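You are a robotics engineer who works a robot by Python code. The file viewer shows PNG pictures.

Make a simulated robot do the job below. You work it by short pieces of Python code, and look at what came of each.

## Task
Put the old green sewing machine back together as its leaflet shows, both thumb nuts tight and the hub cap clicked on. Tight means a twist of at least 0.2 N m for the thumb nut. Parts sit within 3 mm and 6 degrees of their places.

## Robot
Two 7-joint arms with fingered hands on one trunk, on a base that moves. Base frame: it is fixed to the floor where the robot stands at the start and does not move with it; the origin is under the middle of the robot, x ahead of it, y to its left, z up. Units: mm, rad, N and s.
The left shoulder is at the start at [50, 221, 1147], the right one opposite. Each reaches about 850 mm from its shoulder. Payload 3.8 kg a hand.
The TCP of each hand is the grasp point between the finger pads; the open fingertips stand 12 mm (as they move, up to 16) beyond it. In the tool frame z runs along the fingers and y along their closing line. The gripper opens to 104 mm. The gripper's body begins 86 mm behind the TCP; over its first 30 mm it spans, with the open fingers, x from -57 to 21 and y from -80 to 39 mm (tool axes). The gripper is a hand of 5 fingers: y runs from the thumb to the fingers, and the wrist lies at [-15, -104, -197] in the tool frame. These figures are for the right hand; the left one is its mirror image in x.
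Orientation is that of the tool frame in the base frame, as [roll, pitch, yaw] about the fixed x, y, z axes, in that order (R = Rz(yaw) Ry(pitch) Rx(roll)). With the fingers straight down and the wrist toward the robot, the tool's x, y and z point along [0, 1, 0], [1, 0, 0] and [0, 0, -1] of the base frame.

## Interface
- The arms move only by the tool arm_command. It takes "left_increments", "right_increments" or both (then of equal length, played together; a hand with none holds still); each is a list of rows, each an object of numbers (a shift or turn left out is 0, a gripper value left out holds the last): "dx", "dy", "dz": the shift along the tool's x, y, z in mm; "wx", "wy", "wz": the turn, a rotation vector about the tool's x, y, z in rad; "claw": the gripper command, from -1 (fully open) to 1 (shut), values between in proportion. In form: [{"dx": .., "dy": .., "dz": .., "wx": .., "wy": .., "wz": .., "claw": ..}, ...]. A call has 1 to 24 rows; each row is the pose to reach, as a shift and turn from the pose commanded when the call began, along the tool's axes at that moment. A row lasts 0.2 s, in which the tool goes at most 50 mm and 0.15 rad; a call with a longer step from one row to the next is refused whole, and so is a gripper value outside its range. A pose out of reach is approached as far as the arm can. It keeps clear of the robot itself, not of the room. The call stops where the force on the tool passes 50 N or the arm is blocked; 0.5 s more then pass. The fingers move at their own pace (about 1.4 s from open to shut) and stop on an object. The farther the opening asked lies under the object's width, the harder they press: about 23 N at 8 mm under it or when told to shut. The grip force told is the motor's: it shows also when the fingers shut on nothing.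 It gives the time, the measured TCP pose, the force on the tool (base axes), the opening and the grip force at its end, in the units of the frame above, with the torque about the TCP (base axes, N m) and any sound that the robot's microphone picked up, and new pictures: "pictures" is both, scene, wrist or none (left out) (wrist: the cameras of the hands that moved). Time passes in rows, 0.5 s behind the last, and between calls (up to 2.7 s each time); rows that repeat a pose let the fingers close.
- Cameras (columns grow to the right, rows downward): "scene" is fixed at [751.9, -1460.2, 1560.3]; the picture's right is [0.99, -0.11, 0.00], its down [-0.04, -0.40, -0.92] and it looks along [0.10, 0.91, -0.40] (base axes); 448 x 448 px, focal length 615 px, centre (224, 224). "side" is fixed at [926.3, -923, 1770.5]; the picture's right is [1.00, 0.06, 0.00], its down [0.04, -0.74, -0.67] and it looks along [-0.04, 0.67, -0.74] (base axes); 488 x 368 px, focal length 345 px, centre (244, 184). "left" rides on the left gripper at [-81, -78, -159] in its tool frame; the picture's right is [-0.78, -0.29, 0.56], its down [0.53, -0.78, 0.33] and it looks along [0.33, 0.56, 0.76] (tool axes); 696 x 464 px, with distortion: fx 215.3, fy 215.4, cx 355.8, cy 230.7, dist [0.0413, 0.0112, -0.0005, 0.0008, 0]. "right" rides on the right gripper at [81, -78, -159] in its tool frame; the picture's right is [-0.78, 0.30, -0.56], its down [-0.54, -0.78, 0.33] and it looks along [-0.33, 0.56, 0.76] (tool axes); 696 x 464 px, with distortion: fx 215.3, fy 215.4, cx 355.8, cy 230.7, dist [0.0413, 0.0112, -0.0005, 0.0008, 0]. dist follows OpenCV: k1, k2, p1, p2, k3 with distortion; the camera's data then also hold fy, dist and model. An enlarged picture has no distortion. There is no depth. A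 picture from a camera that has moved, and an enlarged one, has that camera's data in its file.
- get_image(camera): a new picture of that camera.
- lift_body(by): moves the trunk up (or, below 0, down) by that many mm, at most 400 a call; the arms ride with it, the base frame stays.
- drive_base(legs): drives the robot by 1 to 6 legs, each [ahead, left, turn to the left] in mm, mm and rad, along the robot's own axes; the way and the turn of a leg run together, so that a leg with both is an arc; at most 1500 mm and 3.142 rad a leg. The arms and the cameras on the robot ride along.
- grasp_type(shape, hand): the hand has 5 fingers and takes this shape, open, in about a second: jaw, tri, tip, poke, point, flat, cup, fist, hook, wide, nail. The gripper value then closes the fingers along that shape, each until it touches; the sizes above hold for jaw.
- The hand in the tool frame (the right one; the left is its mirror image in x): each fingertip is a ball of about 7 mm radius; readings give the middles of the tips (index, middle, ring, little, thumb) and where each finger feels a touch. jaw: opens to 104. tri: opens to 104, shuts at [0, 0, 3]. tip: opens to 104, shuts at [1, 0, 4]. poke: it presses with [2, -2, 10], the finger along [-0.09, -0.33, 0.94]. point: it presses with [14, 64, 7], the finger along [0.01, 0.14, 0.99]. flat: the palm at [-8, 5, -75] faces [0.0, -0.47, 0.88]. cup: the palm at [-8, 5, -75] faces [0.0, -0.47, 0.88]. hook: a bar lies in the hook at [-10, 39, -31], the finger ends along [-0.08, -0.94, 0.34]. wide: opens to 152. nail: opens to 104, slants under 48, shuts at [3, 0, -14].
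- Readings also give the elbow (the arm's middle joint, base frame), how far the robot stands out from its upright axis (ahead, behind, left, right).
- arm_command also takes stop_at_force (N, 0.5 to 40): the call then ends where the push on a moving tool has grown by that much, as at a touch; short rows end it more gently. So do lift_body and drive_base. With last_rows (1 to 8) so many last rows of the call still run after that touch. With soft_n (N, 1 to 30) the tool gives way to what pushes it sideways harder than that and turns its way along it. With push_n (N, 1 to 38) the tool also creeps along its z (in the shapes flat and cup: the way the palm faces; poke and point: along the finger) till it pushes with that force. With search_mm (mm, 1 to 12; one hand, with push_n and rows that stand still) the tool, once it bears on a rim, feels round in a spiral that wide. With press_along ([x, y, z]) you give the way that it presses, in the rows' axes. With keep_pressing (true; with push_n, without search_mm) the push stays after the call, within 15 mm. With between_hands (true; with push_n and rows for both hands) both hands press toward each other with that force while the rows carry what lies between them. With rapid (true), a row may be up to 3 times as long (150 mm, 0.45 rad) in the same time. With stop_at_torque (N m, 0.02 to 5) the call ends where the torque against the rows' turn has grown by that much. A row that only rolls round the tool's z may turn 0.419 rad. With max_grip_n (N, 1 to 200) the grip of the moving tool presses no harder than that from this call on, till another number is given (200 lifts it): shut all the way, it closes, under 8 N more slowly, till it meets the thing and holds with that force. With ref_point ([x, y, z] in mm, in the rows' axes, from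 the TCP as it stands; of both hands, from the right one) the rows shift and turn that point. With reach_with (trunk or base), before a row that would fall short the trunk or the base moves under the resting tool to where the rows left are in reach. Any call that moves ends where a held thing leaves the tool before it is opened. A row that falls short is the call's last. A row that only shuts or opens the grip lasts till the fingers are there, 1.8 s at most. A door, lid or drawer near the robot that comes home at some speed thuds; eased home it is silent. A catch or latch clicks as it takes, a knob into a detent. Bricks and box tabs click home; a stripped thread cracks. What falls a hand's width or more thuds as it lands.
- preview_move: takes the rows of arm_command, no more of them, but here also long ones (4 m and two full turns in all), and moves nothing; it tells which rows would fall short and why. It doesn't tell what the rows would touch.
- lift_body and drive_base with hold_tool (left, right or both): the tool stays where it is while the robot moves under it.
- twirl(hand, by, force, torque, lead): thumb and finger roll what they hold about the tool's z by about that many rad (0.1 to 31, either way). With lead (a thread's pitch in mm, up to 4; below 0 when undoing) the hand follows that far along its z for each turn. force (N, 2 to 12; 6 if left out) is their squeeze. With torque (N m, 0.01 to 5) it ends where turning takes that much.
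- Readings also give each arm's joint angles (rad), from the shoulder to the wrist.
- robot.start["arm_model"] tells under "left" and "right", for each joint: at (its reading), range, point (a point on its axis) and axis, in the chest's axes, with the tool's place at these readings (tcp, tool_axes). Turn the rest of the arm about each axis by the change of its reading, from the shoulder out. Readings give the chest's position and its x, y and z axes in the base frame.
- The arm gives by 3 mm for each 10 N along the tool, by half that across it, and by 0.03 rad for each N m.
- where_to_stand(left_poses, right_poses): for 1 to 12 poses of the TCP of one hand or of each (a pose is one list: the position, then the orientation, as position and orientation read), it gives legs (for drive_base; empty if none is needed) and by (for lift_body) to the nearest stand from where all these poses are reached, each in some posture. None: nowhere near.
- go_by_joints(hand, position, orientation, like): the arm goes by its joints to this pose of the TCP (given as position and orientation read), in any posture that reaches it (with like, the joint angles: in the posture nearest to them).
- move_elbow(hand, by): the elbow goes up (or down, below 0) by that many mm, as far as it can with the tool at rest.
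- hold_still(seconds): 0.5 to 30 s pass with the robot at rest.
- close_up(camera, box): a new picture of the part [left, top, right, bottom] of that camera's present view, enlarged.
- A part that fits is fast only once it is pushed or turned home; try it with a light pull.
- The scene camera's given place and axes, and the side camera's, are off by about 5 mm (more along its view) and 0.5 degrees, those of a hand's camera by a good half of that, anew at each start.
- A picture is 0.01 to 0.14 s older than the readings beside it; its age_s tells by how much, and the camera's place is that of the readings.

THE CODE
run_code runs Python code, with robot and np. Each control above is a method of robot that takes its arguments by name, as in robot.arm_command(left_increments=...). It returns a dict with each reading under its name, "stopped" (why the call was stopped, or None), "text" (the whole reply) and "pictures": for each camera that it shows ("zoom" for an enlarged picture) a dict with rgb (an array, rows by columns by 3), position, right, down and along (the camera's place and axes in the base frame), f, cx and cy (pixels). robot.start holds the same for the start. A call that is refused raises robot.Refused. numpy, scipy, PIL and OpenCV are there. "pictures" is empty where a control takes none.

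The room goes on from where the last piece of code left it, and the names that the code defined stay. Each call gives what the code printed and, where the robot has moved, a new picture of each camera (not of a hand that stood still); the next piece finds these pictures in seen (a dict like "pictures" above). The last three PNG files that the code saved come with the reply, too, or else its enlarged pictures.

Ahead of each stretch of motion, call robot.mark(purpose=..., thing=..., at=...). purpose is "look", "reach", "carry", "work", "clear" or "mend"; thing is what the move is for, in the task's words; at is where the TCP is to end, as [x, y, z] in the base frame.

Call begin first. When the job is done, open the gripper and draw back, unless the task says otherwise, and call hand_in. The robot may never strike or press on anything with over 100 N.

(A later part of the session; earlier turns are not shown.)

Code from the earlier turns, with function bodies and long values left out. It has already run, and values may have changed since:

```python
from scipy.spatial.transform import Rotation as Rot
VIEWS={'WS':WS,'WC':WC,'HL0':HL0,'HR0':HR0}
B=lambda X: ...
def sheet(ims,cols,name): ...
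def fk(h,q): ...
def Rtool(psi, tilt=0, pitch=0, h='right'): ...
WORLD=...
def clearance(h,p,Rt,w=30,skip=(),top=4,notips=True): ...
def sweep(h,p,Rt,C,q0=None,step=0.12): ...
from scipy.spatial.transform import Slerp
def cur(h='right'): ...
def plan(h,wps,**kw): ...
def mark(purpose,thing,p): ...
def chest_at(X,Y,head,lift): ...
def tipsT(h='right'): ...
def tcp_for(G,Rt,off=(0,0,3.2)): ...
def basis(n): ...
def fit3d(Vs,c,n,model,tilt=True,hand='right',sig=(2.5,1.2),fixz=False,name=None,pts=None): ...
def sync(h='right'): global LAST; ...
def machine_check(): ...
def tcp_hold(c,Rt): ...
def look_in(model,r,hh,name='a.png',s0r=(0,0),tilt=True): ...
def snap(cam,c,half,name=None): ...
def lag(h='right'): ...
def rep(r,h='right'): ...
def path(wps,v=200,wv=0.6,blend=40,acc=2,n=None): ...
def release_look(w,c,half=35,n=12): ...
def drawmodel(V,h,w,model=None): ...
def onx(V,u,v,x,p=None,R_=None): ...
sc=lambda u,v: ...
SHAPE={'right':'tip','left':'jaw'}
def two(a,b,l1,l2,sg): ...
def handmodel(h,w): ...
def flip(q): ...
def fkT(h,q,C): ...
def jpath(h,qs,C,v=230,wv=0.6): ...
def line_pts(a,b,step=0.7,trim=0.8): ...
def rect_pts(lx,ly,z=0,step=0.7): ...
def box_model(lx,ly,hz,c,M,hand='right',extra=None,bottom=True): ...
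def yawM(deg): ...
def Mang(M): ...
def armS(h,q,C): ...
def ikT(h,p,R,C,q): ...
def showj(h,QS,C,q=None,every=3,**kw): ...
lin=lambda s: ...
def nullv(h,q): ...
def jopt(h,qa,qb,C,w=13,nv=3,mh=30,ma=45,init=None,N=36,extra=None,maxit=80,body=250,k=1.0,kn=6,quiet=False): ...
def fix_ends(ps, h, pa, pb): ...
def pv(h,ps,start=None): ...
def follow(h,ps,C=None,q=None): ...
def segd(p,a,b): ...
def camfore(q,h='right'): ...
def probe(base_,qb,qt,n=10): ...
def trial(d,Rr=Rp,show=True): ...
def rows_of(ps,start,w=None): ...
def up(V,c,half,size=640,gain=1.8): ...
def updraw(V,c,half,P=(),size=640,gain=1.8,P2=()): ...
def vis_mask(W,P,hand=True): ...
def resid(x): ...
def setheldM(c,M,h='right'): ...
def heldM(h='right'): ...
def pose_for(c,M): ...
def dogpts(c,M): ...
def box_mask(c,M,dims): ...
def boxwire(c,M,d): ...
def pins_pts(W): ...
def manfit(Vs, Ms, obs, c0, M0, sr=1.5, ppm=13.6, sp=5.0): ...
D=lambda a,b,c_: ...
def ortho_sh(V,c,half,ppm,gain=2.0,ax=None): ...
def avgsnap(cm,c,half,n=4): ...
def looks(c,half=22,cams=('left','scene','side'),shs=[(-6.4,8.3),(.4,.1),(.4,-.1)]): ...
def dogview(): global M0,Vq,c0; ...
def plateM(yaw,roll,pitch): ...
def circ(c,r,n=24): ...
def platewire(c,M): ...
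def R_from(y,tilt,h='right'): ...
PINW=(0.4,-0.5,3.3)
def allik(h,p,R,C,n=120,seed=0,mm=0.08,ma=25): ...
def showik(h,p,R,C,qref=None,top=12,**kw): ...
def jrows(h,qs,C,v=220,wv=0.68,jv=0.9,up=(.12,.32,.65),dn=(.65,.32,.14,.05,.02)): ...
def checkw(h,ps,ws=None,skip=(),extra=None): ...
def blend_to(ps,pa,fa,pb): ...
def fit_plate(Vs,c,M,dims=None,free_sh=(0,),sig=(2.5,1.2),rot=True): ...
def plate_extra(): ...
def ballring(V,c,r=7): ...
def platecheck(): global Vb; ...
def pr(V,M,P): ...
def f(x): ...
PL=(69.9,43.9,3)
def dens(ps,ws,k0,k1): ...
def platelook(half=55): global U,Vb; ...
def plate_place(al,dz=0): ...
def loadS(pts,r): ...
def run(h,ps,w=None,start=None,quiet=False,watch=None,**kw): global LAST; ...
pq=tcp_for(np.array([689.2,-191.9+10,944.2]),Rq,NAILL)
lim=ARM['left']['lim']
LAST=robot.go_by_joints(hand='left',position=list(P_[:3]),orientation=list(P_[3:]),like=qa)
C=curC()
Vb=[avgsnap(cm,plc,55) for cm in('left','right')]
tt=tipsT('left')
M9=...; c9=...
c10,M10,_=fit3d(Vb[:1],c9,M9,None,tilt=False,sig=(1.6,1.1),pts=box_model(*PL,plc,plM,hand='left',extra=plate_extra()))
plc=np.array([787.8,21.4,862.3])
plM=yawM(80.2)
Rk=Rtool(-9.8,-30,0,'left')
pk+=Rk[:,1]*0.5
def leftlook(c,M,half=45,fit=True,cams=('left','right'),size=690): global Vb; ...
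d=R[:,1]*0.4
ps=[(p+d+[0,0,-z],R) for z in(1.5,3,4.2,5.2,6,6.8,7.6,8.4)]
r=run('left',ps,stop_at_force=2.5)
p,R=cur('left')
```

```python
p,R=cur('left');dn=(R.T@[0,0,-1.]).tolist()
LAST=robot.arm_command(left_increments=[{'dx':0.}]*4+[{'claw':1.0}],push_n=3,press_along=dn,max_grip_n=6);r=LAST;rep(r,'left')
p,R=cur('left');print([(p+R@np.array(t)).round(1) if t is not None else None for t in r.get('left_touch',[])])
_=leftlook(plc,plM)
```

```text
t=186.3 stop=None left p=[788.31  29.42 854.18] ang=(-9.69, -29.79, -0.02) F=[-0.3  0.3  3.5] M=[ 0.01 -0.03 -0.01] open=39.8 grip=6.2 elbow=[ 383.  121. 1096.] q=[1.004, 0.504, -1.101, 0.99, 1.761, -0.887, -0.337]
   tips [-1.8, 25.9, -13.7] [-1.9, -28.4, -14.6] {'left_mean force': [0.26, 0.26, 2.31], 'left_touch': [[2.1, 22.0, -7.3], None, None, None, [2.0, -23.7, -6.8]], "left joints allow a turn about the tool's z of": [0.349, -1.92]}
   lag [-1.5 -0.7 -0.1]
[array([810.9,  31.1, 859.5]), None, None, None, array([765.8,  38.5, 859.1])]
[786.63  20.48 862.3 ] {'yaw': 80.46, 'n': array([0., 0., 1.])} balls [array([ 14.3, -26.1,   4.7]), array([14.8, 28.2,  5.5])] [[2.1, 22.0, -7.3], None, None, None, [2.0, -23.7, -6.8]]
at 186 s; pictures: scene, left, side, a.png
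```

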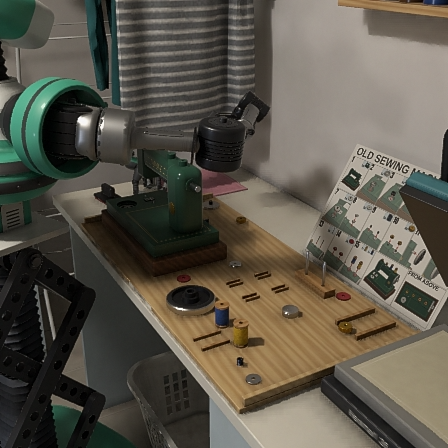

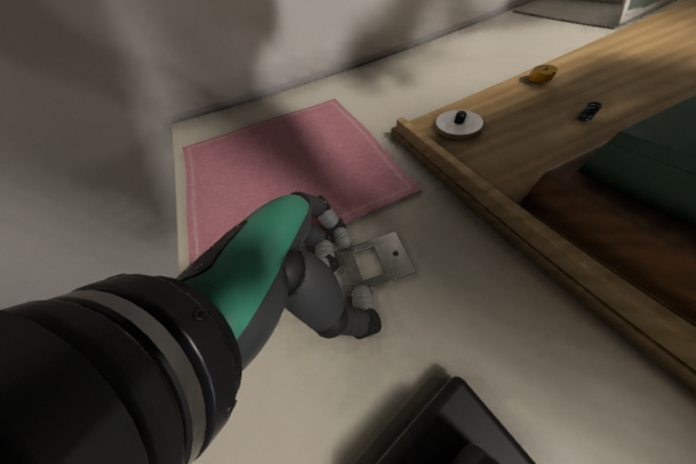

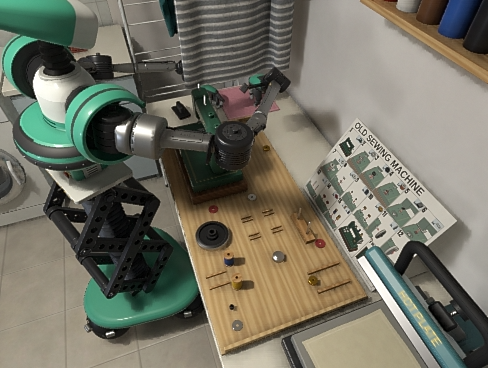

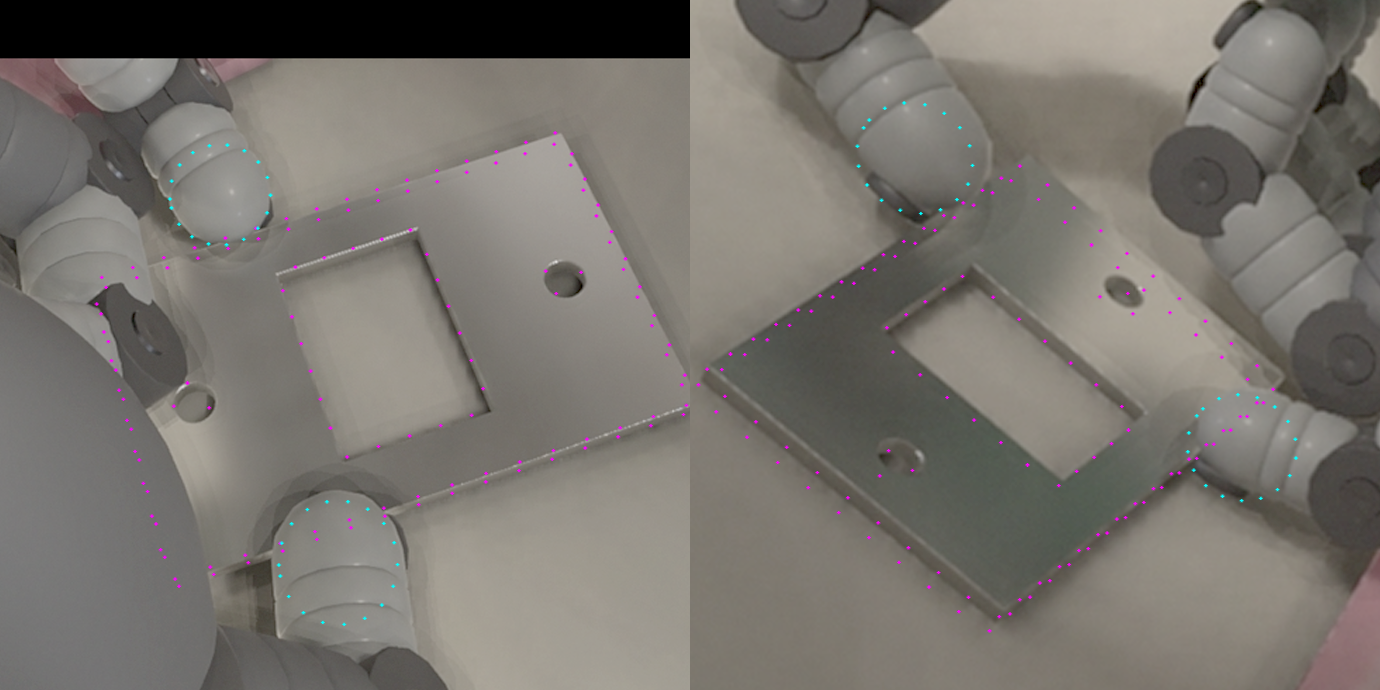

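```python
p0,R0=cur('left');mark('carry','needle plate',pq)
r=run('left',[(p0+[0,0,z],R0) for z in(2,5,9,13,15,15.5)],max_grip_n=7.5)
print(r.get('left_touch'))
p,R=cur('left');cg=plc+[-.5,-.5,14.5];Vb=[avgsnap(cm,cg,53) for cm in('left','right')]
c11,M11,_=fit3d(Vb,cg,plM,None,sig=(4,2.5,1.6,1.1),pts=lambda W:box_model(*PL,cg,plM,hand='left' if W['cam']=='left' else None,extra=plate_extra())(W));print(c11-cg,Mang(M11))
sheet([updraw(V,cg,45,P=platewire(c11,M11)[::3],size=690,gain=2)[0] for V in Vb],2,'a.png')
```

```text
t=187.7 stop=None left p=[789.4   29.2  869.61] ang=(-9.77, -29.83, -0.07) F=[ 0.4 -0.5  0.3] M=[-0.01 -0.02 -0.01] open=38.4 grip=3.2 elbow=[ 381.  128. 1100.] q=[1.018, 0.527, -1.1, 1.033, 1.749, -0.899, -0.297]
   tips [-1.8, 25.9, -13.7] [-1.9, -28.4, -14.6] {'left_touch': [[2.2, 21.5, -7.9], None, None, None, [1.7, -22.2, -7.3]], "left joints allow a turn about the tool's z of": [0.524, -1.92]}
   lag [-2.2 -0.4  0.4]
[[2.2, 21.5, -7.9], None, None, None, [1.7, -22.2, -7.3]]
[-0.09974441 -0.46172254 -2.94811988] {'yaw': 81.41, 'n': array([-0.022, -0.285,  0.958])}
at 188 s; pictures: scene, left, side, a.png
```

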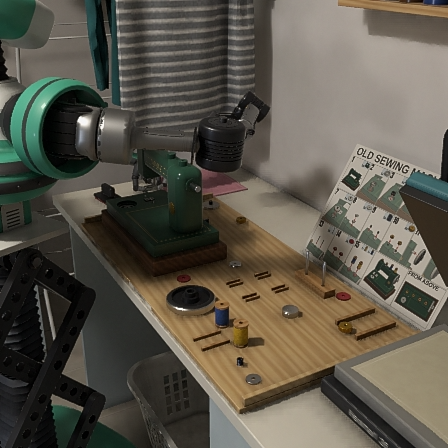

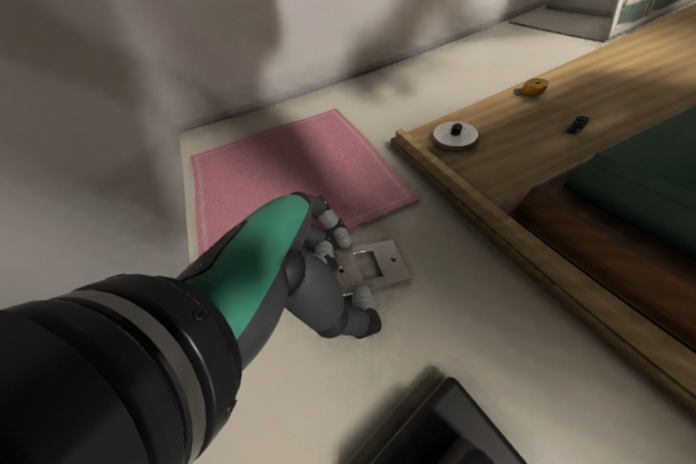

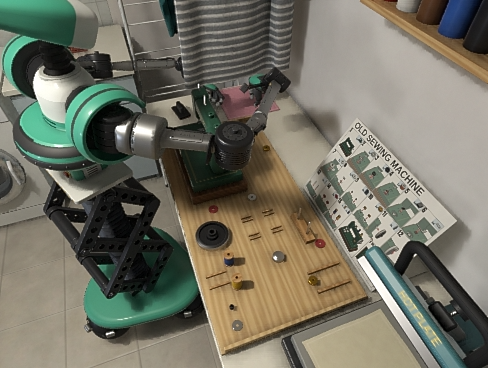

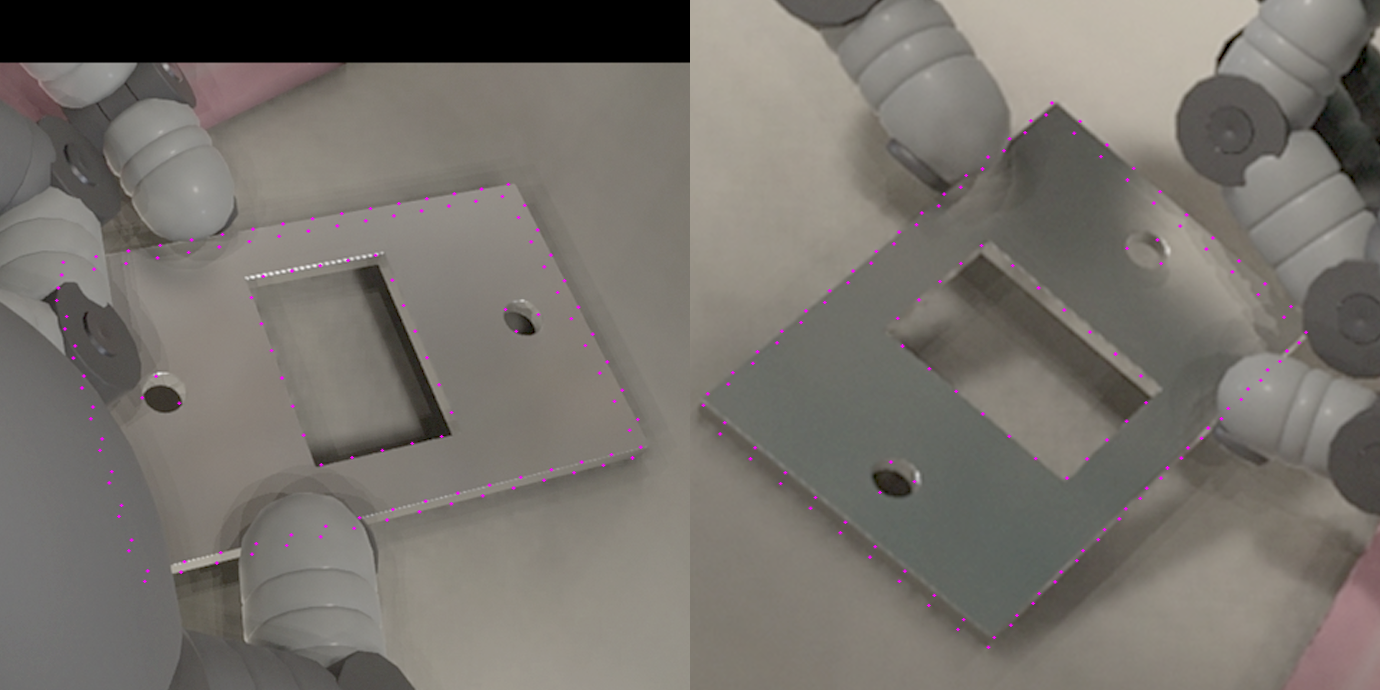

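```python
CT=np.array([2,0,-7.5])
WORLD['bed']=([586,-462,900],[755,-138,942.7],0)
for s_ in(0,2,4):
  for th in(40,43,46,49,52):
    out=[]
    for hg in(8,11,14,17):
        R=Rtool(0,-th,0,'left');p=np.array([689.2,-191.9+s_+1.0,942.7+hg])-R@CT;cl=dict(clearance('left',p,R,41,top=200))
        g=lambda ks:min(v for k,v in cl.items() if k.split('/')[1] in ks)
        out.append((hg,g(['head','face']),g(['bed']),g(['towel']),g(['foot','needle'])))
    print(s_,th,out)
```

```text
0 40 [(8, -8.2, 1.2, 6.7, 11.7), (11, -8.3, 4.2, 6.6, 10.0), (14, -8.3, 7.2, 6.6, 8.5), (17, -8.3, 10.2, 6.6, 5.6)]
0 43 [(8, -4.8, -1.6, 6.1, 13.1), (11, -5.3, 1.4, 5.6, 11.2), (14, -5.3, 4.4, 5.4, 8.7), (17, -5.3, 7.4, 5.3, 5.8)]
0 46 [(8, -1.4, -4.4, 7.0, 14.0), (11, -2.3, -1.4, 6.1, 11.4), (14, -2.4, 1.6, 5.4, 8.9), (17, -3.1, 4.6, 5.0, 6.0)]
0 49 [(8, 2.0, -7.1, 9.2, 14.3), (11, 0.8, -4.2, 7.9, 11.7), (14, 0.4, -1.3, 6.8, 9.2), (17, -1.0, 1.7, 5.9, 6.2)]
0 52 [(8, 5.5, -8.0, 12.1, 14.6), (11, 4.1, -7.1, 10.5, 11.9), (14, 3.1, -4.1, 9.1, 9.4), (17, 1.4, -1.1, 7.8, 6.4)]
2 40 [(8, -6.3, 1.6, 6.1, 13.3), (11, -6.3, 4.5, 6.0, 11.0), (14, -6.3, 7.4, 6.0, 8.5), (17, -6.3, 10.4, 6.0, 5.6)]
2 43 [(8, -3.0, -1.0, 5.8, 13.8), (11, -3.3, 1.8, 5.3, 11.2), (14, -3.3, 4.7, 5.0, 8.7), (17, -3.7, 7.6, 5.0, 5.8)]
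2 46 [(8, 0.4, -3.5, 6.9, 14.0), (11, -0.4, -0.9, 6.0, 11.4), (14, -0.9, 1.9, 5.3, 8.9), (17, -1.8, 4.8, 4.9, 6.0)]
2 49 [(8, 3.8, -5.4, 9.2, 14.3), (11, 2.7, -3.5, 7.9, 11.7), (14, 1.7, -0.8, 6.8, 9.2), (17, 0.4, 2.0, 5.9, 6.2)]
2 52 [(8, 7.2, -6.0, 12.1, 14.6), (11, 5.9, -5.8, 10.5, 12.0), (14, 4.4, -3.6, 9.1, 9.4), (17, 3.0, -0.8, 7.8, 6.4)]
4 40 [(8, -4.3, 2.4, 5.6, 13.6), (11, -4.3, 5.1, 5.5, 11.0), (14, -4.3, 7.9, 5.5, 8.6), (17, -4.3, 10.8, 5.5, 5.6)]
4 43 [(8, -1.1, 0.0, 5.6, 13.8), (11, -1.3, 2.6, 5.1, 11.2), (14, -2.0, 5.3, 4.8, 8.8), (17, -2.4, 8.1, 4.8, 5.8)]
4 46 [(8, 2.3, -2.1, 6.9, 14.1), (11, 1.6, 0.1, 6.0, 11.5), (14, 0.5, 2.7, 5.3, 9.0), (17, -0.4, 5.4, 4.8, 6.0)]
4 49 [(8, 5.6, -3.5, 9.2, 14.4), (11, 4.7, -2.2, 7.9, 11.8), (14, 3.1, 0.1, 6.8, 9.2), (17, 2.0, 2.7, 5.9, 6.2)]
4 52 [(8, 9.0, -4.0, 12.1, 14.8), (11, 7.7, -3.9, 10.5, 12.2), (14, 5.9, -2.4, 9.1, 9.4), (17, 4.6, 0.0, 7.8, 6.4)]
at 188 s; pictures: none, as the robot has not moved
```

```python
Vl=[snap(cm,np.array([550,-111,886.]),45) for cm in('left','scene','side')]
lw=boxwire(np.array([574,-111,886.3]),np.eye(3),(100,12,13.6))
UL=[updraw(V,np.array([550,-111,886.]),45,P=lw,size=600) for V in Vl];sheet([u[0] for u in UL]+[updraw(VIEWS['L5'],np.array([550,-111,886.]),60,P=lw,size=600)[0]],2,'a.png')
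R0l=Rtool(-9.7,0,0,'left');pk0=np.array([787.3,21.0,853.5]);print(clearance('left',pk0,R0l,46,top=6));print(ikT('left',pk0,R0l,C,np.array(LAST['left_joint angles'])))
pled=np.array([547,-111,886.3-6.2]);print(clearance('left',pled,Rtool(0,0,0,'left'),46,top=6))
sv_=SHAPE['right'];SHAPE['right']='tip';Rr=Rtool(-90,-45);pr_=tcp_for([544,-111,887.6],Rr,PINW);print(clearance('right',pr_,Rr,80,top=6))
for Cc in(C,chest_at(296,-291,25,170)): _=showik('right',pr_,Rr,Cc,qref=np.array([1.5,0,-2.1,1.6,-1.7,1.8,0.8]),top=3,n=60);print();_=showik('left',pled,Rtool(0,0,0,'left'),Cc,top=3,n=40);print()
```

```text
[('index/cloth', -2.7), ('tips/cloth', -2.7), ('thumb/table', 7.1), ('index/table', 7.3), ('cam/towel', 8.8), ('middle/cloth', 16.2)]
(array([ 1.14872913,  0.59603771, -1.4364617 ,  1.38829436,  1.02818566,
       -0.73902535,  0.29386197]), True)
[('index/wood', 0.5), ('tips/ledgeL', 1.5), ('tips/wood', 2.5), ('index/ledgeL', 7.6), ('index/bed', 9.4), ('middle/wood', 13.0)]
[('tips/wood', 19.6), ('middle/ledgeL', 19.7), ('index/board', 20.2), ('ring/ledgeL', 25.7), ('ring/board', 28.6), ('middle/board', 28.9)]



[ 0.27  0.81 -1.14  2.2   0.06 -1.09  0.9 ] m 0.31 d 2.51 (168, 'bed') [ 197.  120. 1115.]
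[-0.58 -0.32 -0.23  2.2  -0.09 -1.07 -0.51] m 0.09 d 2.97 (168, 'bed') [ 140. -227. 1079.]
[ 1.56  0.54 -2.46  2.2   0.12 -1.    1.95] m 0.11 d 3.35 (168, 'bed') [ 395.  146. 1295.]
at 188 s; pictures: a.png
```

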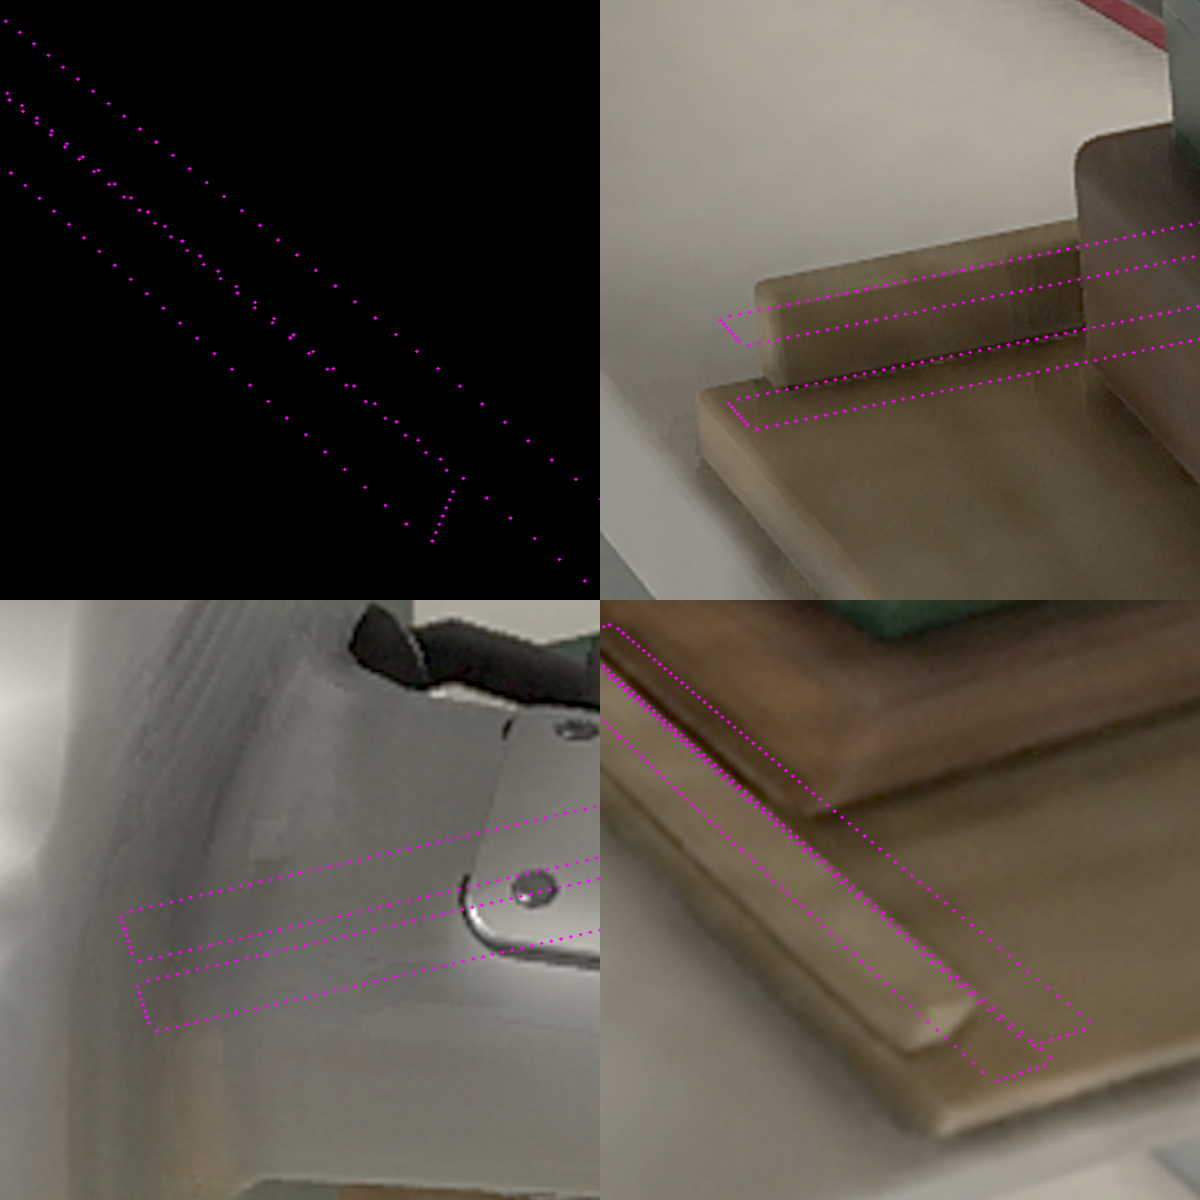

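```python
Ch=(np.array([273.2,-302.5,1329.]),chest_at(296,-291,24.83,170)[1])
for nm_,Cc in(('low',C),('high',Ch)):
  for psi,tl,cy in((-105,-44,-168),(-100,-44,-168),(-100,-38,-168),(-92,-44,-230)):
    Rr=Rtool(psi,tl);pr_=tcp_for([586,cy,944.2],Rr,PINW)
    s=sweep('right',pr_,Rr,Cc,q0=[1.6,-0.1,-2.2,1.6,-1.55,1.8,0.85]);s.sort(key=lambda o:-o[0])
    print(nm_,psi,tl,cy,clearance('right',pr_,Rr,80,top=2),s[0] if s else None)
  c,M=plate_place(14,0);Rr=Rtool(-90,-31);pr_=tcp_for([684,-192,951.3],Rr,PINW);s=sweep('right',pr_,Rr,Cc,q0=[1.6,-0.1,-2.2,1.6,-1.55,1.8,0.85]);s.sort(key=lambda o:-o[0]);print('  place',clearance('right',pr_,Rr,66,top=3),s[0] if s else None)
cor=np.array([586,-138,942.7]);bw=boxwire(np.array([611,-163,942.7]),np.eye(3),(50,50,24))
Vl=[avgsnap('scene',cor,30),VIEWS['L5'],VIEWS['HVl']]
UL=[updraw(V,cor+[8,-8,-5],35,P=bw,size=600) for V in Vl];sheet([u[0] for u in UL],2,'a.png')
```

```text
low -105 -44 -168 [('thumb/bed', 17.7), ('tips/wood', 18.1)] (0.06, (74, 'stud2'), array([ 1.72, -0.3 , -2.12,  1.55, -1.3 ,  1.95,  1.17]), array([ 613., -267., 1252.]))
low -100 -44 -168 [('index/bed', 16.4), ('tips/wood', 18.1)] (0.06, (76, 'stud2'), array([ 1.73, -0.3 , -2.12,  1.61, -1.35,  1.94,  1.14]), array([ 614., -268., 1255.]))
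low -100 -38 -168 [('index/bed', 15.9), ('tips/wood', 18.1)] (0.12, (92, 'stud2'), array([ 1.81, -0.28, -2.13,  1.63, -1.27,  1.85,  1.05]), array([ 617., -273., 1276.]))
low -92 -44 -230 [('index/bed', 11.3), ('thumb/bed', 13.9)] (0.18, (103, 'stud2'), array([ 1.86, -0.22, -2.19,  1.95, -1.37,  1.8 ,  1.21]), array([ 628., -287., 1291.]))
  place [('thumb/head', 4.7), ('tips/pinL', 5.2), ('tips/pinR', 6.4)] (0.31, (57, 'towel'), array([ 1.99, -0.07, -2.26,  1.76, -1.37,  1.65,  0.66]), array([ 647., -327., 1328.]))
high -105 -44 -168 [('thumb/bed', 17.7), ('tips/wood', 18.1)] (0.06, (102, 'towel'), array([ 1.43, -0.34, -2.23,  1.32, -1.49,  1.9 ,  1.1 ]), array([ 588., -267., 1270.]))
high -100 -44 -168 [('index/bed', 16.4), ('tips/wood', 18.1)] (0.07, (94, 'stud2'), array([ 1.4 , -0.31, -2.2 ,  1.39, -1.6 ,  1.94,  1.08]), array([ 594., -275., 1262.]))
high -100 -38 -168 [('index/bed', 15.9), ('tips/wood', 18.1)] (0.12, (101, 'towel'), array([ 1.47, -0.29, -2.2 ,  1.43, -1.51,  1.85,  1.01]), array([ 603., -278., 1281.]))
high -92 -44 -230 [('index/bed', 11.3), ('thumb/bed', 13.9)] (0.19, (109, 'stud2'), array([ 1.52, -0.22, -2.3 ,  1.74, -1.61,  1.82,  1.18]), array([ 620., -293., 1293.]))
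  place [('thumb/head', 4.7), ('tips/pinL', 5.2), ('tips/pinR', 6.4)] (0.3, (56, 'towel'), array([ 1.61, -0.04, -2.24,  1.57, -1.64,  1.71,  0.66]), array([ 652., -333., 1319.]))
at 188 s; pictures: a.png
```

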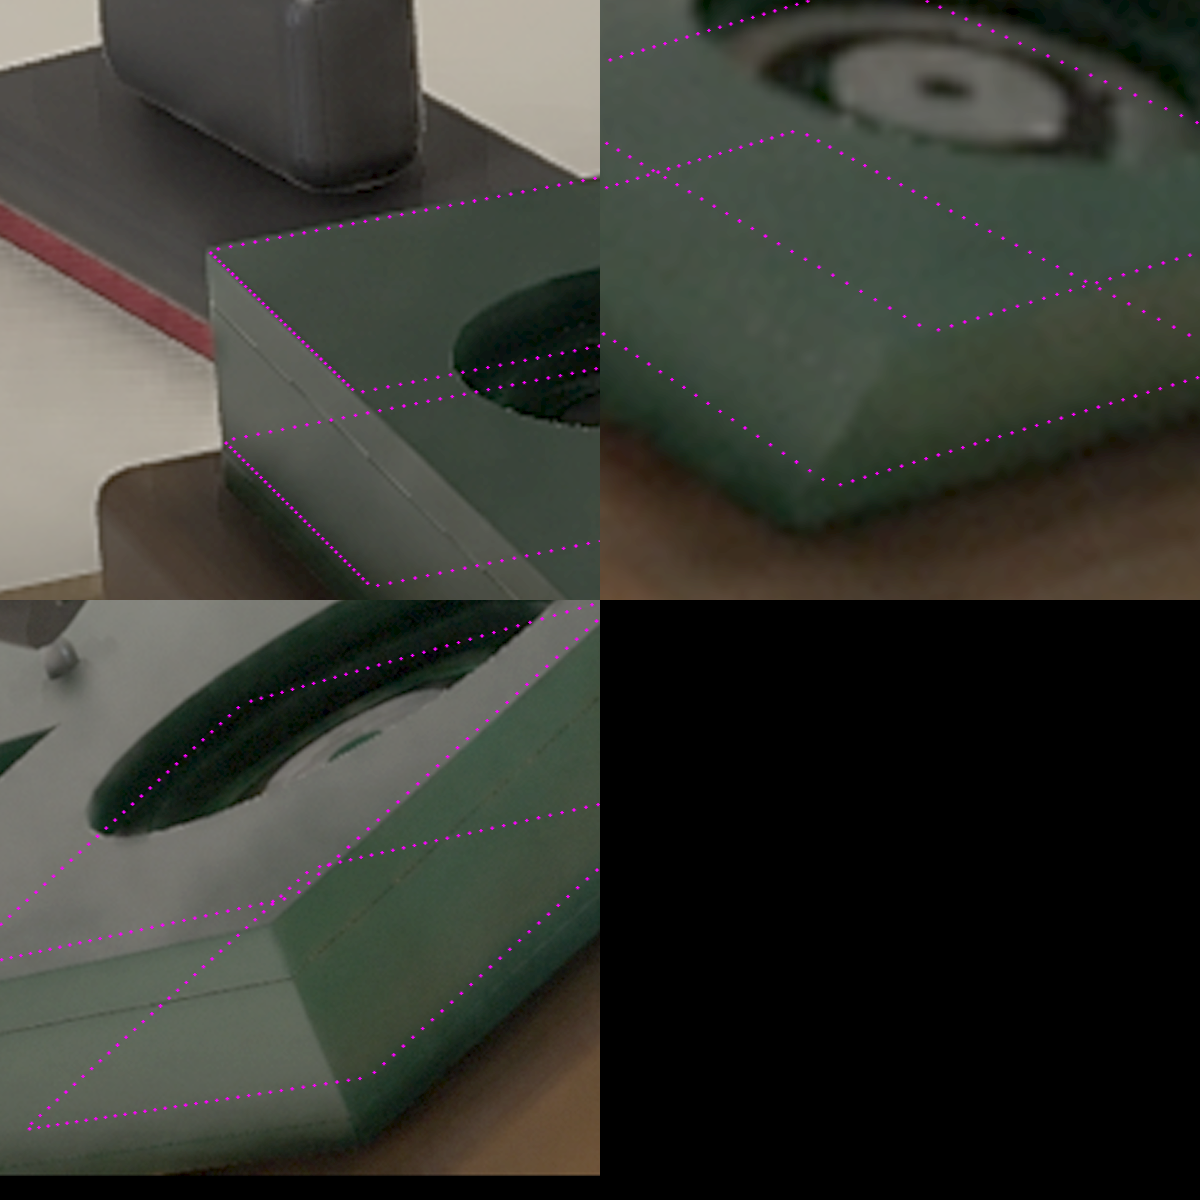

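```python
SHAPE['left']='tip';PINL=np.array([-0.4,-0.5,3.3])
q0l=ikT('left',pk0,R0l,C,np.array(LAST['left_joint angles']))[0]
Rlay=Rtool(-15,0,0,'left');play=np.array([592,-168,936.5])
for nm_,Cc in(('low',C),('high',Ch)):
  print(nm_,'lay');_=showik('left',play,Rlay,Cc,qref=q0l,top=3,n=40)
  for psi,tl,P_ in((75,-54,[587,-167,944.2]),(90,-40,[684,-192,951.3]),(90,-44,[684,-192,951.3])):
    Rr=Rtool(psi,tl,0,'left');pr_=tcp_for(P_,Rr,PINL);print(nm_,psi,tl,clearance('left',pr_,Rr,70,top=5))
    _=showik('left',pr_,Rr,Cc,qref=q0l,top=5,n=80)
SHAPE['left']='nail'
```

```text
low lay
[ 0.89  0.72 -1.32  2.36  0.53 -1.32  0.84] m 0.15 d 1.39 (141, 'towel') [ 323.  150. 1088.]
[ 1.39  0.73 -1.76  2.36  0.61 -1.14  1.14] m 0.15 d 1.48 (141, 'towel') [ 364.  172. 1181.]
[ 0.66  0.65 -1.12  2.36  0.47 -1.4   0.69] m 0.15 d 1.48 (141, 'towel') [ 301.  124. 1045.]
low 75 -54 [('index/bed', 15.5), ('tips/wood', 18.2), ('thumb/bed', 22.8), ('middle/bed', 24.5), ('index/wood', 29.8)]
[ 0.09  0.49 -1.26  2.36  2.27  1.59 -0.78] m 0.15 d 3.2 (184, 'board') [197.  29. 971.]
[-0.35  0.29 -0.96  2.36  2.07  1.25 -1.01] m 0.15 d 3.2 (184, 'board') [114. -69. 972.]
[ 0.09  0.49 -1.26  2.36 -0.87 -1.59  2.37] m 0.15 d 3.28 (184, 'board') [197.  29. 971.]
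[ 0.68  0.53 -1.71  2.36 -0.55 -1.9   2.72] m 0.11 d 3.31 (177, 'ledgeL') [ 314.   95. 1023.]
[ 1.87 -0.19 -2.41  2.36  0.65 -1.83 -2.29] m 0.15 d 3.32 (82, 'towel') [ 513.  -30. 1289.]
low 90 -40 [('tips/pinR', 7.2), ('tips/pinL', 8.1), ('little/bed', 8.5), ('index/head', 14.2), ('index/bed', 14.6)]
[ 0.03 -0.23 -0.96  1.9  -1.06 -1.69  1.97] m 0.17 d 3.24 (98, 'arm') [ 274. -159.  963.]
[ 0.03 -0.23 -0.96  1.9   2.08  1.69 -1.17] m 0.17 d 3.4 (98, 'arm') [ 274. -159.  963.]
[ 1.84 -0.17 -2.13  1.9   1.05 -1.7  -2.75] m 0.23 d 3.46 (82, 'towel') [ 514.  -31. 1288.]
[ 1.84 -0.17 -2.13  1.9  -2.09  1.7   0.39] m 0.23 d 4.18 (82, 'towel') [ 514.  -31. 1288.]
low 90 -44 [('little/bed', 4.1), ('tips/pinR', 7.2), ('tips/pinL', 8.1), ('ring/bed', 12.0), ('index/bed', 13.9)]
[ 0.2  -0.08 -1.09  1.92 -0.9  -1.81  2.16] m 0.2 d 3.17 (107, 'arm') [ 299. -102.  958.]
[-0.12 -0.28 -0.92  1.92  1.95  1.52 -1.16] m 0.12 d 3.31 (107, 'arm') [ 245. -187.  969.]
[-0.12 -0.28 -0.92  1.92 -1.19 -1.52  1.99] m 0.12 d 3.36 (107, 'arm') [ 245. -187.  969.]
[ 0.2  -0.08 -1.09  1.92  2.25  1.81 -0.99] m 0.2 d 3.37 (107, 'arm') [ 299. -102.  958.]
[ 1.66 -0.09 -2.06  1.92  0.83 -1.86 -2.78] m 0.15 d 3.49 (86, 'towel') [ 512.   -6. 1239.]
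high lay
[ 0.63  0.69 -1.32  2.17  0.34 -1.14  0.75] m 0.34 d 1.32 (141, 'towel') [ 282.  124. 1134.]
[ 0.32  0.58 -1.03  2.17  0.28 -1.21  0.5 ] m 0.34 d 1.51 (141, 'towel') [ 243.   81. 1088.]
[ 1.32  0.64 -1.99  2.17  0.4  -0.95  1.28] m 0.34 d 1.54 (141, 'towel') [ 370.  153. 1253.]
high 75 -54 [('index/bed', 15.5), ('tips/wood', 18.2), ('thumb/bed', 22.8), ('middle/bed', 24.5), ('index/wood', 29.8)]
[-0.11  0.46 -1.14  2.11  2.18  1.32 -0.63] m 0.4 d 2.94 (184, 'board') [ 155.    2. 1055.]
[ 0.12  0.53 -1.35  2.11  2.29  1.47 -0.51] m 0.4 d 2.95 (184, 'board') [ 198.   41. 1064.]
[-0.45  0.25 -0.85  2.11  2.01  1.02 -0.82] m 0.4 d 2.97 (184, 'board') [  96.  -86. 1061.]
[ 0.73  0.5  -1.9   2.11  2.65  1.78 -0.14] m 0.22 d 3.17 (184, 'board') [ 323.   91. 1120.]
[ 0.12  0.53 -1.35  2.11 -0.85 -1.47  2.63] m 0.37 d 3.33 (184, 'board') [ 198.   41. 1064.]
high 90 -40 [('tips/pinR', 7.2), ('tips/pinL', 8.1), ('little/bed', 8.5), ('index/head', 14.2), ('index/bed', 14.6)]
[ 0.5   0.08 -1.36  1.7  -0.43 -1.88  2.57] m 0.13 d 3.06 (98, 'arm') [ 349.  -31. 1072.]
[ 0.2  -0.03 -1.11  1.7  -0.76 -1.72  2.33] m 0.29 d 3.13 (98, 'arm') [ 293.  -88. 1045.]
[-0.13 -0.25 -0.84  1.7   2.02  1.43 -1.02] m 0.15 d 3.2 (98, 'arm') [ 238. -179. 1052.]
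[ 0.2  -0.03 -1.11  1.7   2.38  1.72 -0.81] m 0.29 d 3.25 (98, 'arm') [ 293.  -88. 1045.]
[ 0.5   0.08 -1.36  1.7   2.71  1.88 -0.57] m 0.13 d 3.35 (98, 'arm') [ 349.  -31. 1072.]
high 90 -44 [('little/bed', 4.1), ('tips/pinR', 7.2), ('tips/pinL', 8.1), ('ring/bed', 12.0), ('index/bed', 13.9)]
[ 0.55  0.11 -1.45  1.71 -0.4  -1.87  2.68] m 0.13 d 3.12 (107, 'arm') [ 356.  -19. 1079.]
[-0.11 -0.19 -0.88  1.71  2.02  1.41 -0.93] m 0.21 d 3.12 (107, 'arm') [ 235. -163. 1046.]
[ 0.32  0.05 -1.24  1.71 -0.66 -1.76  2.5 ] m 0.24 d 3.14 (107, 'arm') [ 311.  -55. 1053.]
[ 0.32  0.05 -1.24  1.71  2.48  1.76 -0.65] m 0.24 d 3.22 (107, 'arm') [ 311.  -55. 1053.]
[ 0.55  0.11 -1.45  1.71  2.74  1.87 -0.46] m 0.12 d 3.32 (107, 'arm') [ 356.  -19. 1079.]
at 188 s; pictures: none, as the robot has not moved
```

```python
def seq(dz,dx=0):
    o=np.array([dx,0,dz]);R1=Rtool(75,-54,0,'left');R2=Rtool(90,-40,0,'left')
    W=[cur('left'),(np.array([690,20,930.]),Rtool(-10,-25,10,'left')),(np.array([600,-100,980.])+o,Rtool(-12,-10,5,'left')),(play+o,Rlay),(play+o+[0,0,25],Rlay),(play+o+[-25,0,30],Rtool(30,-25,0,'left')),(tcp_for([570,-167,950],R1,PINL)+o,R1),(tcp_for([587,-167,944],R1,PINL)+o,R1),(tcp_for([620,-185,965],R2,PINL)+o,R2),(tcp_for([684,-192,951],R2,PINL)+o,R2)]
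    return path(W,v=250,blend=10)
for dz,dx in((0,0),(-85,12),(-130,15)):
    ps=seq(dz,dx);F=follow('left',ps);print(dz,len(ps),pv('left',ps)[:260]);print('   ',F[-1].round(2),np.minimum(F-lim[:,0],lim[:,1]-F).min().round(2),(C[0]+C[1]@fk('left',F[-1])[2][3]).round())
```

```text
0 34 left hand would fall short: row 11, 12, 13, 14, 15, 16, 17, 18, 19 (row 11: joint 4 at its end (1 is at the shoulder); short by 4.0 mm and 0.122 rad; another posture of the arm reaches the last pose; with reach_with the robot looks for a place from which the r
    [ 0.3  -0.08 -1.11  1.91 -0.79 -1.92  2.14] 0.0 [324. -90. 965.]
-85 34 every row is in reach
    [ 0.21 -0.06 -1.08  1.7  -0.81 -1.7   2.3 ] 0.13 [301. -95. 958.]
-130 34 every row is in reach
    [ 0.11 -0.11 -0.99  1.57 -0.92 -1.53  2.33] 0.26 [ 281. -120.  956.]
at 188 s; pictures: scene, side
```

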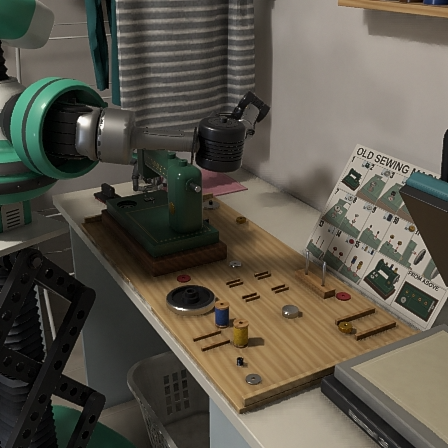

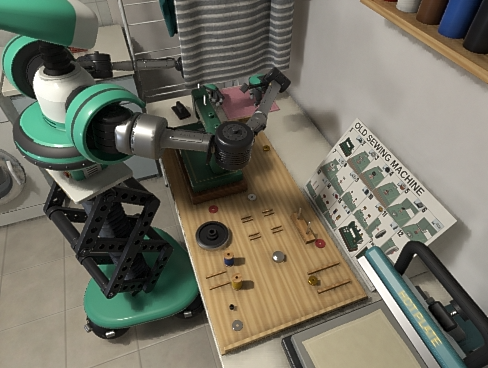

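```python
WORLD['cloth']=([838,-75,860],[1040,160,867],0)
p,R=cur('left');mark('mend','needle plate',pk0)
r=run('left',[(p+[0,0,-z],R) for z in(4,9,12,13.5,14.2)]+[(p+[0,0,-14.2],R)],w=[None]*5+[47.5])
Vb=[avgsnap(cm,plc,53) for cm in('left','right')]
c9,M9,_=fit3d(Vb[:1],plc+[-.5,-.5,0],plM,None,tilt=False,fixz=True,sig=(4,2.5,1.6,1.1),pts=box_model(*PL,plc,plM,hand='left',extra=plate_extra()))
plc,plM=leftlook(c9,M9)
R0l=Rtool(Mang(plM)['yaw']-90,0,0,'left');pk0=plc+R0l[:,1]*0.6+plM[0]*(-0.8);pk0[2]=853.6
p,R=cur('left');sl=Slerp([0,1],Rot.from_matrix([R,R0l]));NT=np.array([0,0,-7.]);n0=p+R@NT;n1=pk0+R0l@NT
ps=[]
for s,dz in((.03,1.5),(.12,2.5),(.3,3),(.5,3),(.7,3),(.88,3),(.97,3),(1,3),(1,3)):
    Rs=sl(s).as_matrix();ps.append((n0+(n1-n0)*s+[0,0,dz]-Rs@NT,Rs))
hc=checkw('left',ps);print(hc[-1],clearance('left',*ps[-1],47,top=4))
```

```text
t=190.0 stop=None left p=[790.09  29.33 854.83] ang=(-9.86, -29.86, -0.06) F=[ 1.5 -0.3  3.7] M=[0.02 0.11 0.01] open=48.4 grip=0.0 elbow=[ 384.  119. 1092.] q=[1.002, 0.503, -1.093, 0.991, 1.754, -0.892, -0.335]
   tips [-0.3, 31.6, -13.9] [-1.4, -31.2, -13.7] {'left_touch': [None, None, None, None, [2.5, -26.1, -5.8]], "left joints allow a turn about the tool's z of": [0.349, -1.92]}
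   lag [-3.4 -0.5  0.8]
[787.64  20.59 862.3 ] {'yaw': 81.29, 'n': array([0., 0., 1.])} balls [array([ 15. , -32.8,   4.7]), array([15.2, 30. ,  5.1])] [None, None, None, None, [2.5, -26.1, -5.8]]
9 rows; hand [1, 2, 3, 3, -1, 0, 3, 3, 3] ('cam/towel', -1.3) arm (40, 'clothes') ikerr 0.1 margin 0.9 end [ 1.13  0.59 -1.39  1.4   0.99 -0.77  0.31]
  steps 2 0.104 every row is in reach
('index/cloth', 3.8) [('index/cloth', 4.1), ('tips/cloth', 4.1), ('cam/towel', 5.7), ('thumb/table', 10.2)]
at 190 s; pictures: scene, left, side, a.png
```

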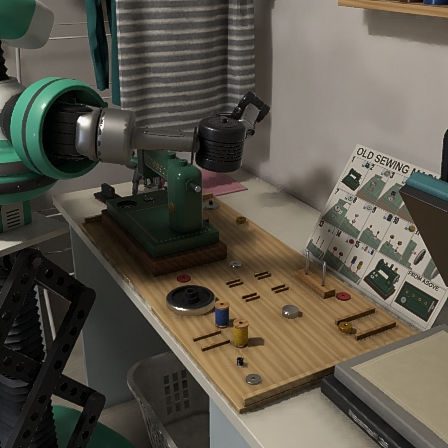

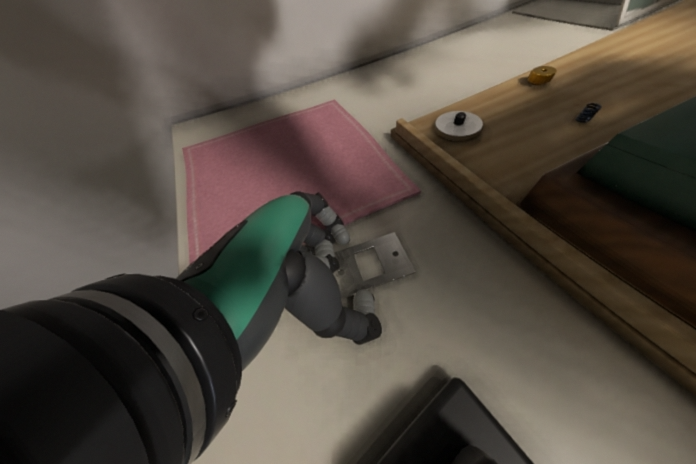

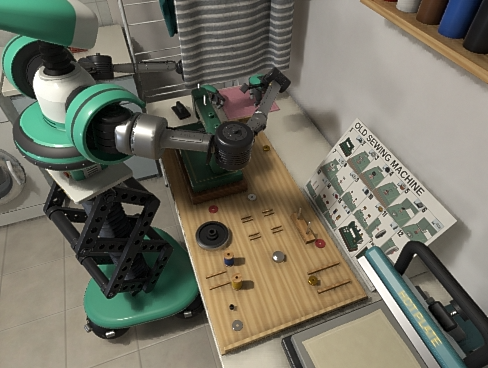

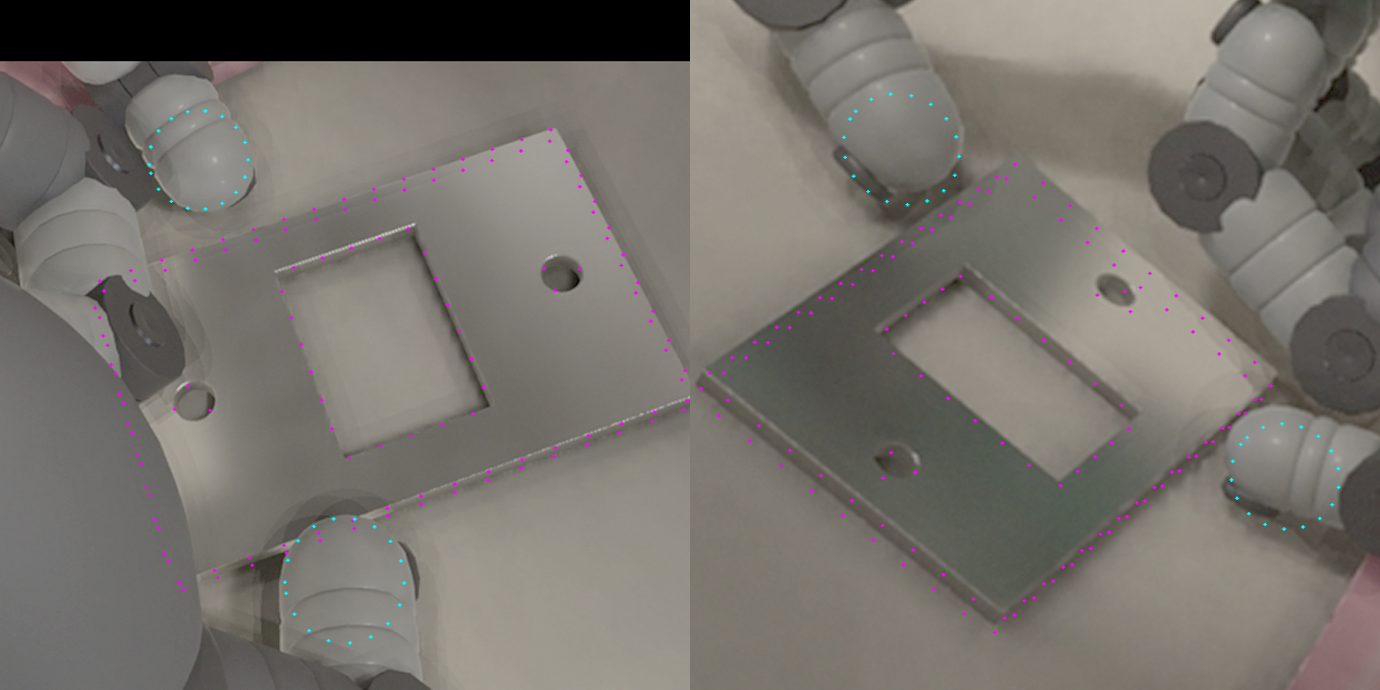

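```python
tc=np.array([690,-57,1055.]);tw=boxwire(np.array([713.8,-57,1097.3]),np.eye(3),(100,52,50))
Vt=[avgsnap('scene',tc,70),VIEWS['L5t'],avgsnap('side',tc,70),snap('right',tc,70)]
p,R=cur('left');camc=p+R@[-81,-80,-163]
UT=[updraw(V,tc,75,P=tw,P2=ballring(V,camc,22) if V['cam']!='left' else (),size=620) for V in Vt];sheet([u[0] for u in UT],2,'a.png');print(camc)
```

```text
[ 713.31800803   53.74416184 1036.6009458 ]
at 190 s; pictures: a.png
```

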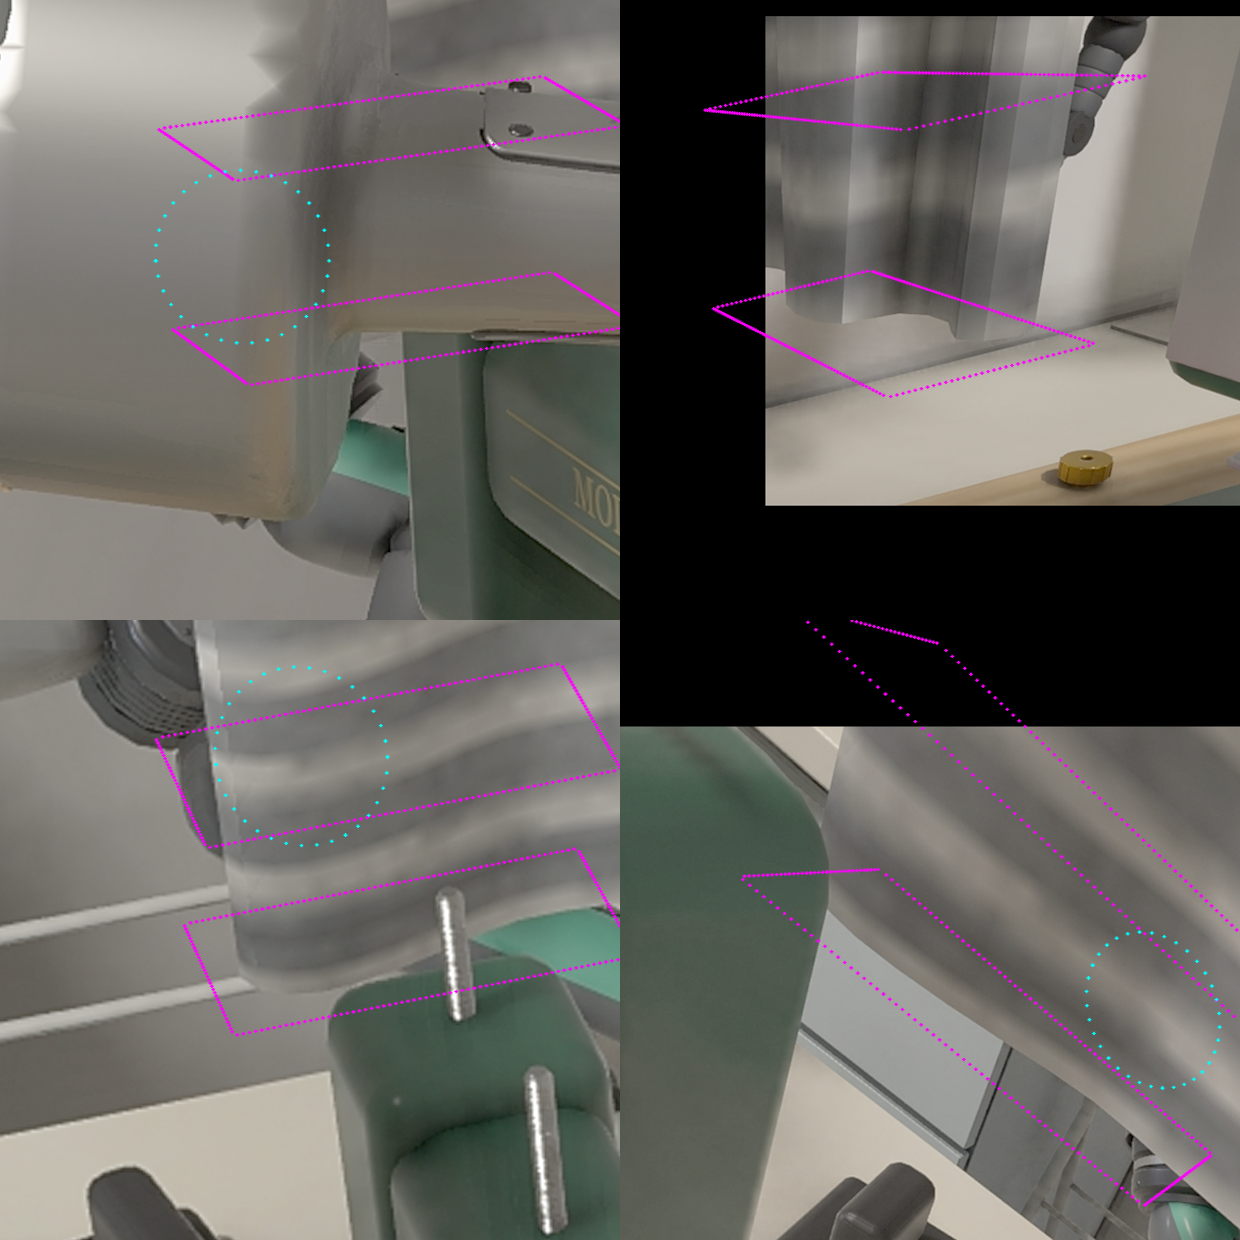

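```python
WORLD['towel']=([668,-80,1051],[1098.8,-33,1902],0)
pk0=plc+R0l[:,1]*(-0.1)+plM[0]*(-0.5);pk0[2]=853.6;n1=pk0+R0l@NT
ps=[]
for s,dz in((.03,1.5),(.12,2.5),(.3,2.5),(.5,2.5),(.7,2.5),(.88,2.5),(.97,2.5),(1,2.5),(1,2.5)):
    Rs=sl(s).as_matrix();ps.append((n0+(n1-n0)*s+[0,0,dz]-Rs@NT,Rs))
r=run('left',ps)
plc,plM=leftlook(plc,plM)
```

```text
t=192.3 stop=None left p=[785.59  20.17 857.47] ang=(-8.46, -0.1, -0.06) F=[0.4 0.1 0.1] M=[-0.02 -0.01  0.01] open=48.4 grip=0.0 elbow=[ 373.  143. 1122.] q=[1.124, 0.611, -1.388, 1.435, 0.976, -0.78, 0.339]
   tips [-0.3, 31.6, -13.9] [-1.1, -32.2, -13.9] {"left joints allow a turn about the tool's z of": [1.222, -2.094]}
   lag [-1.3 -0.9 -0.5]
[787.88  20.22 862.3 ] {'yaw': 81.72, 'n': array([0., 0., 1.])} balls [array([ -0.8, -29.3,   9. ]), array([-1.4, 34.5,  9.1])] None
at 192 s; pictures: scene, left, side, a.png
```

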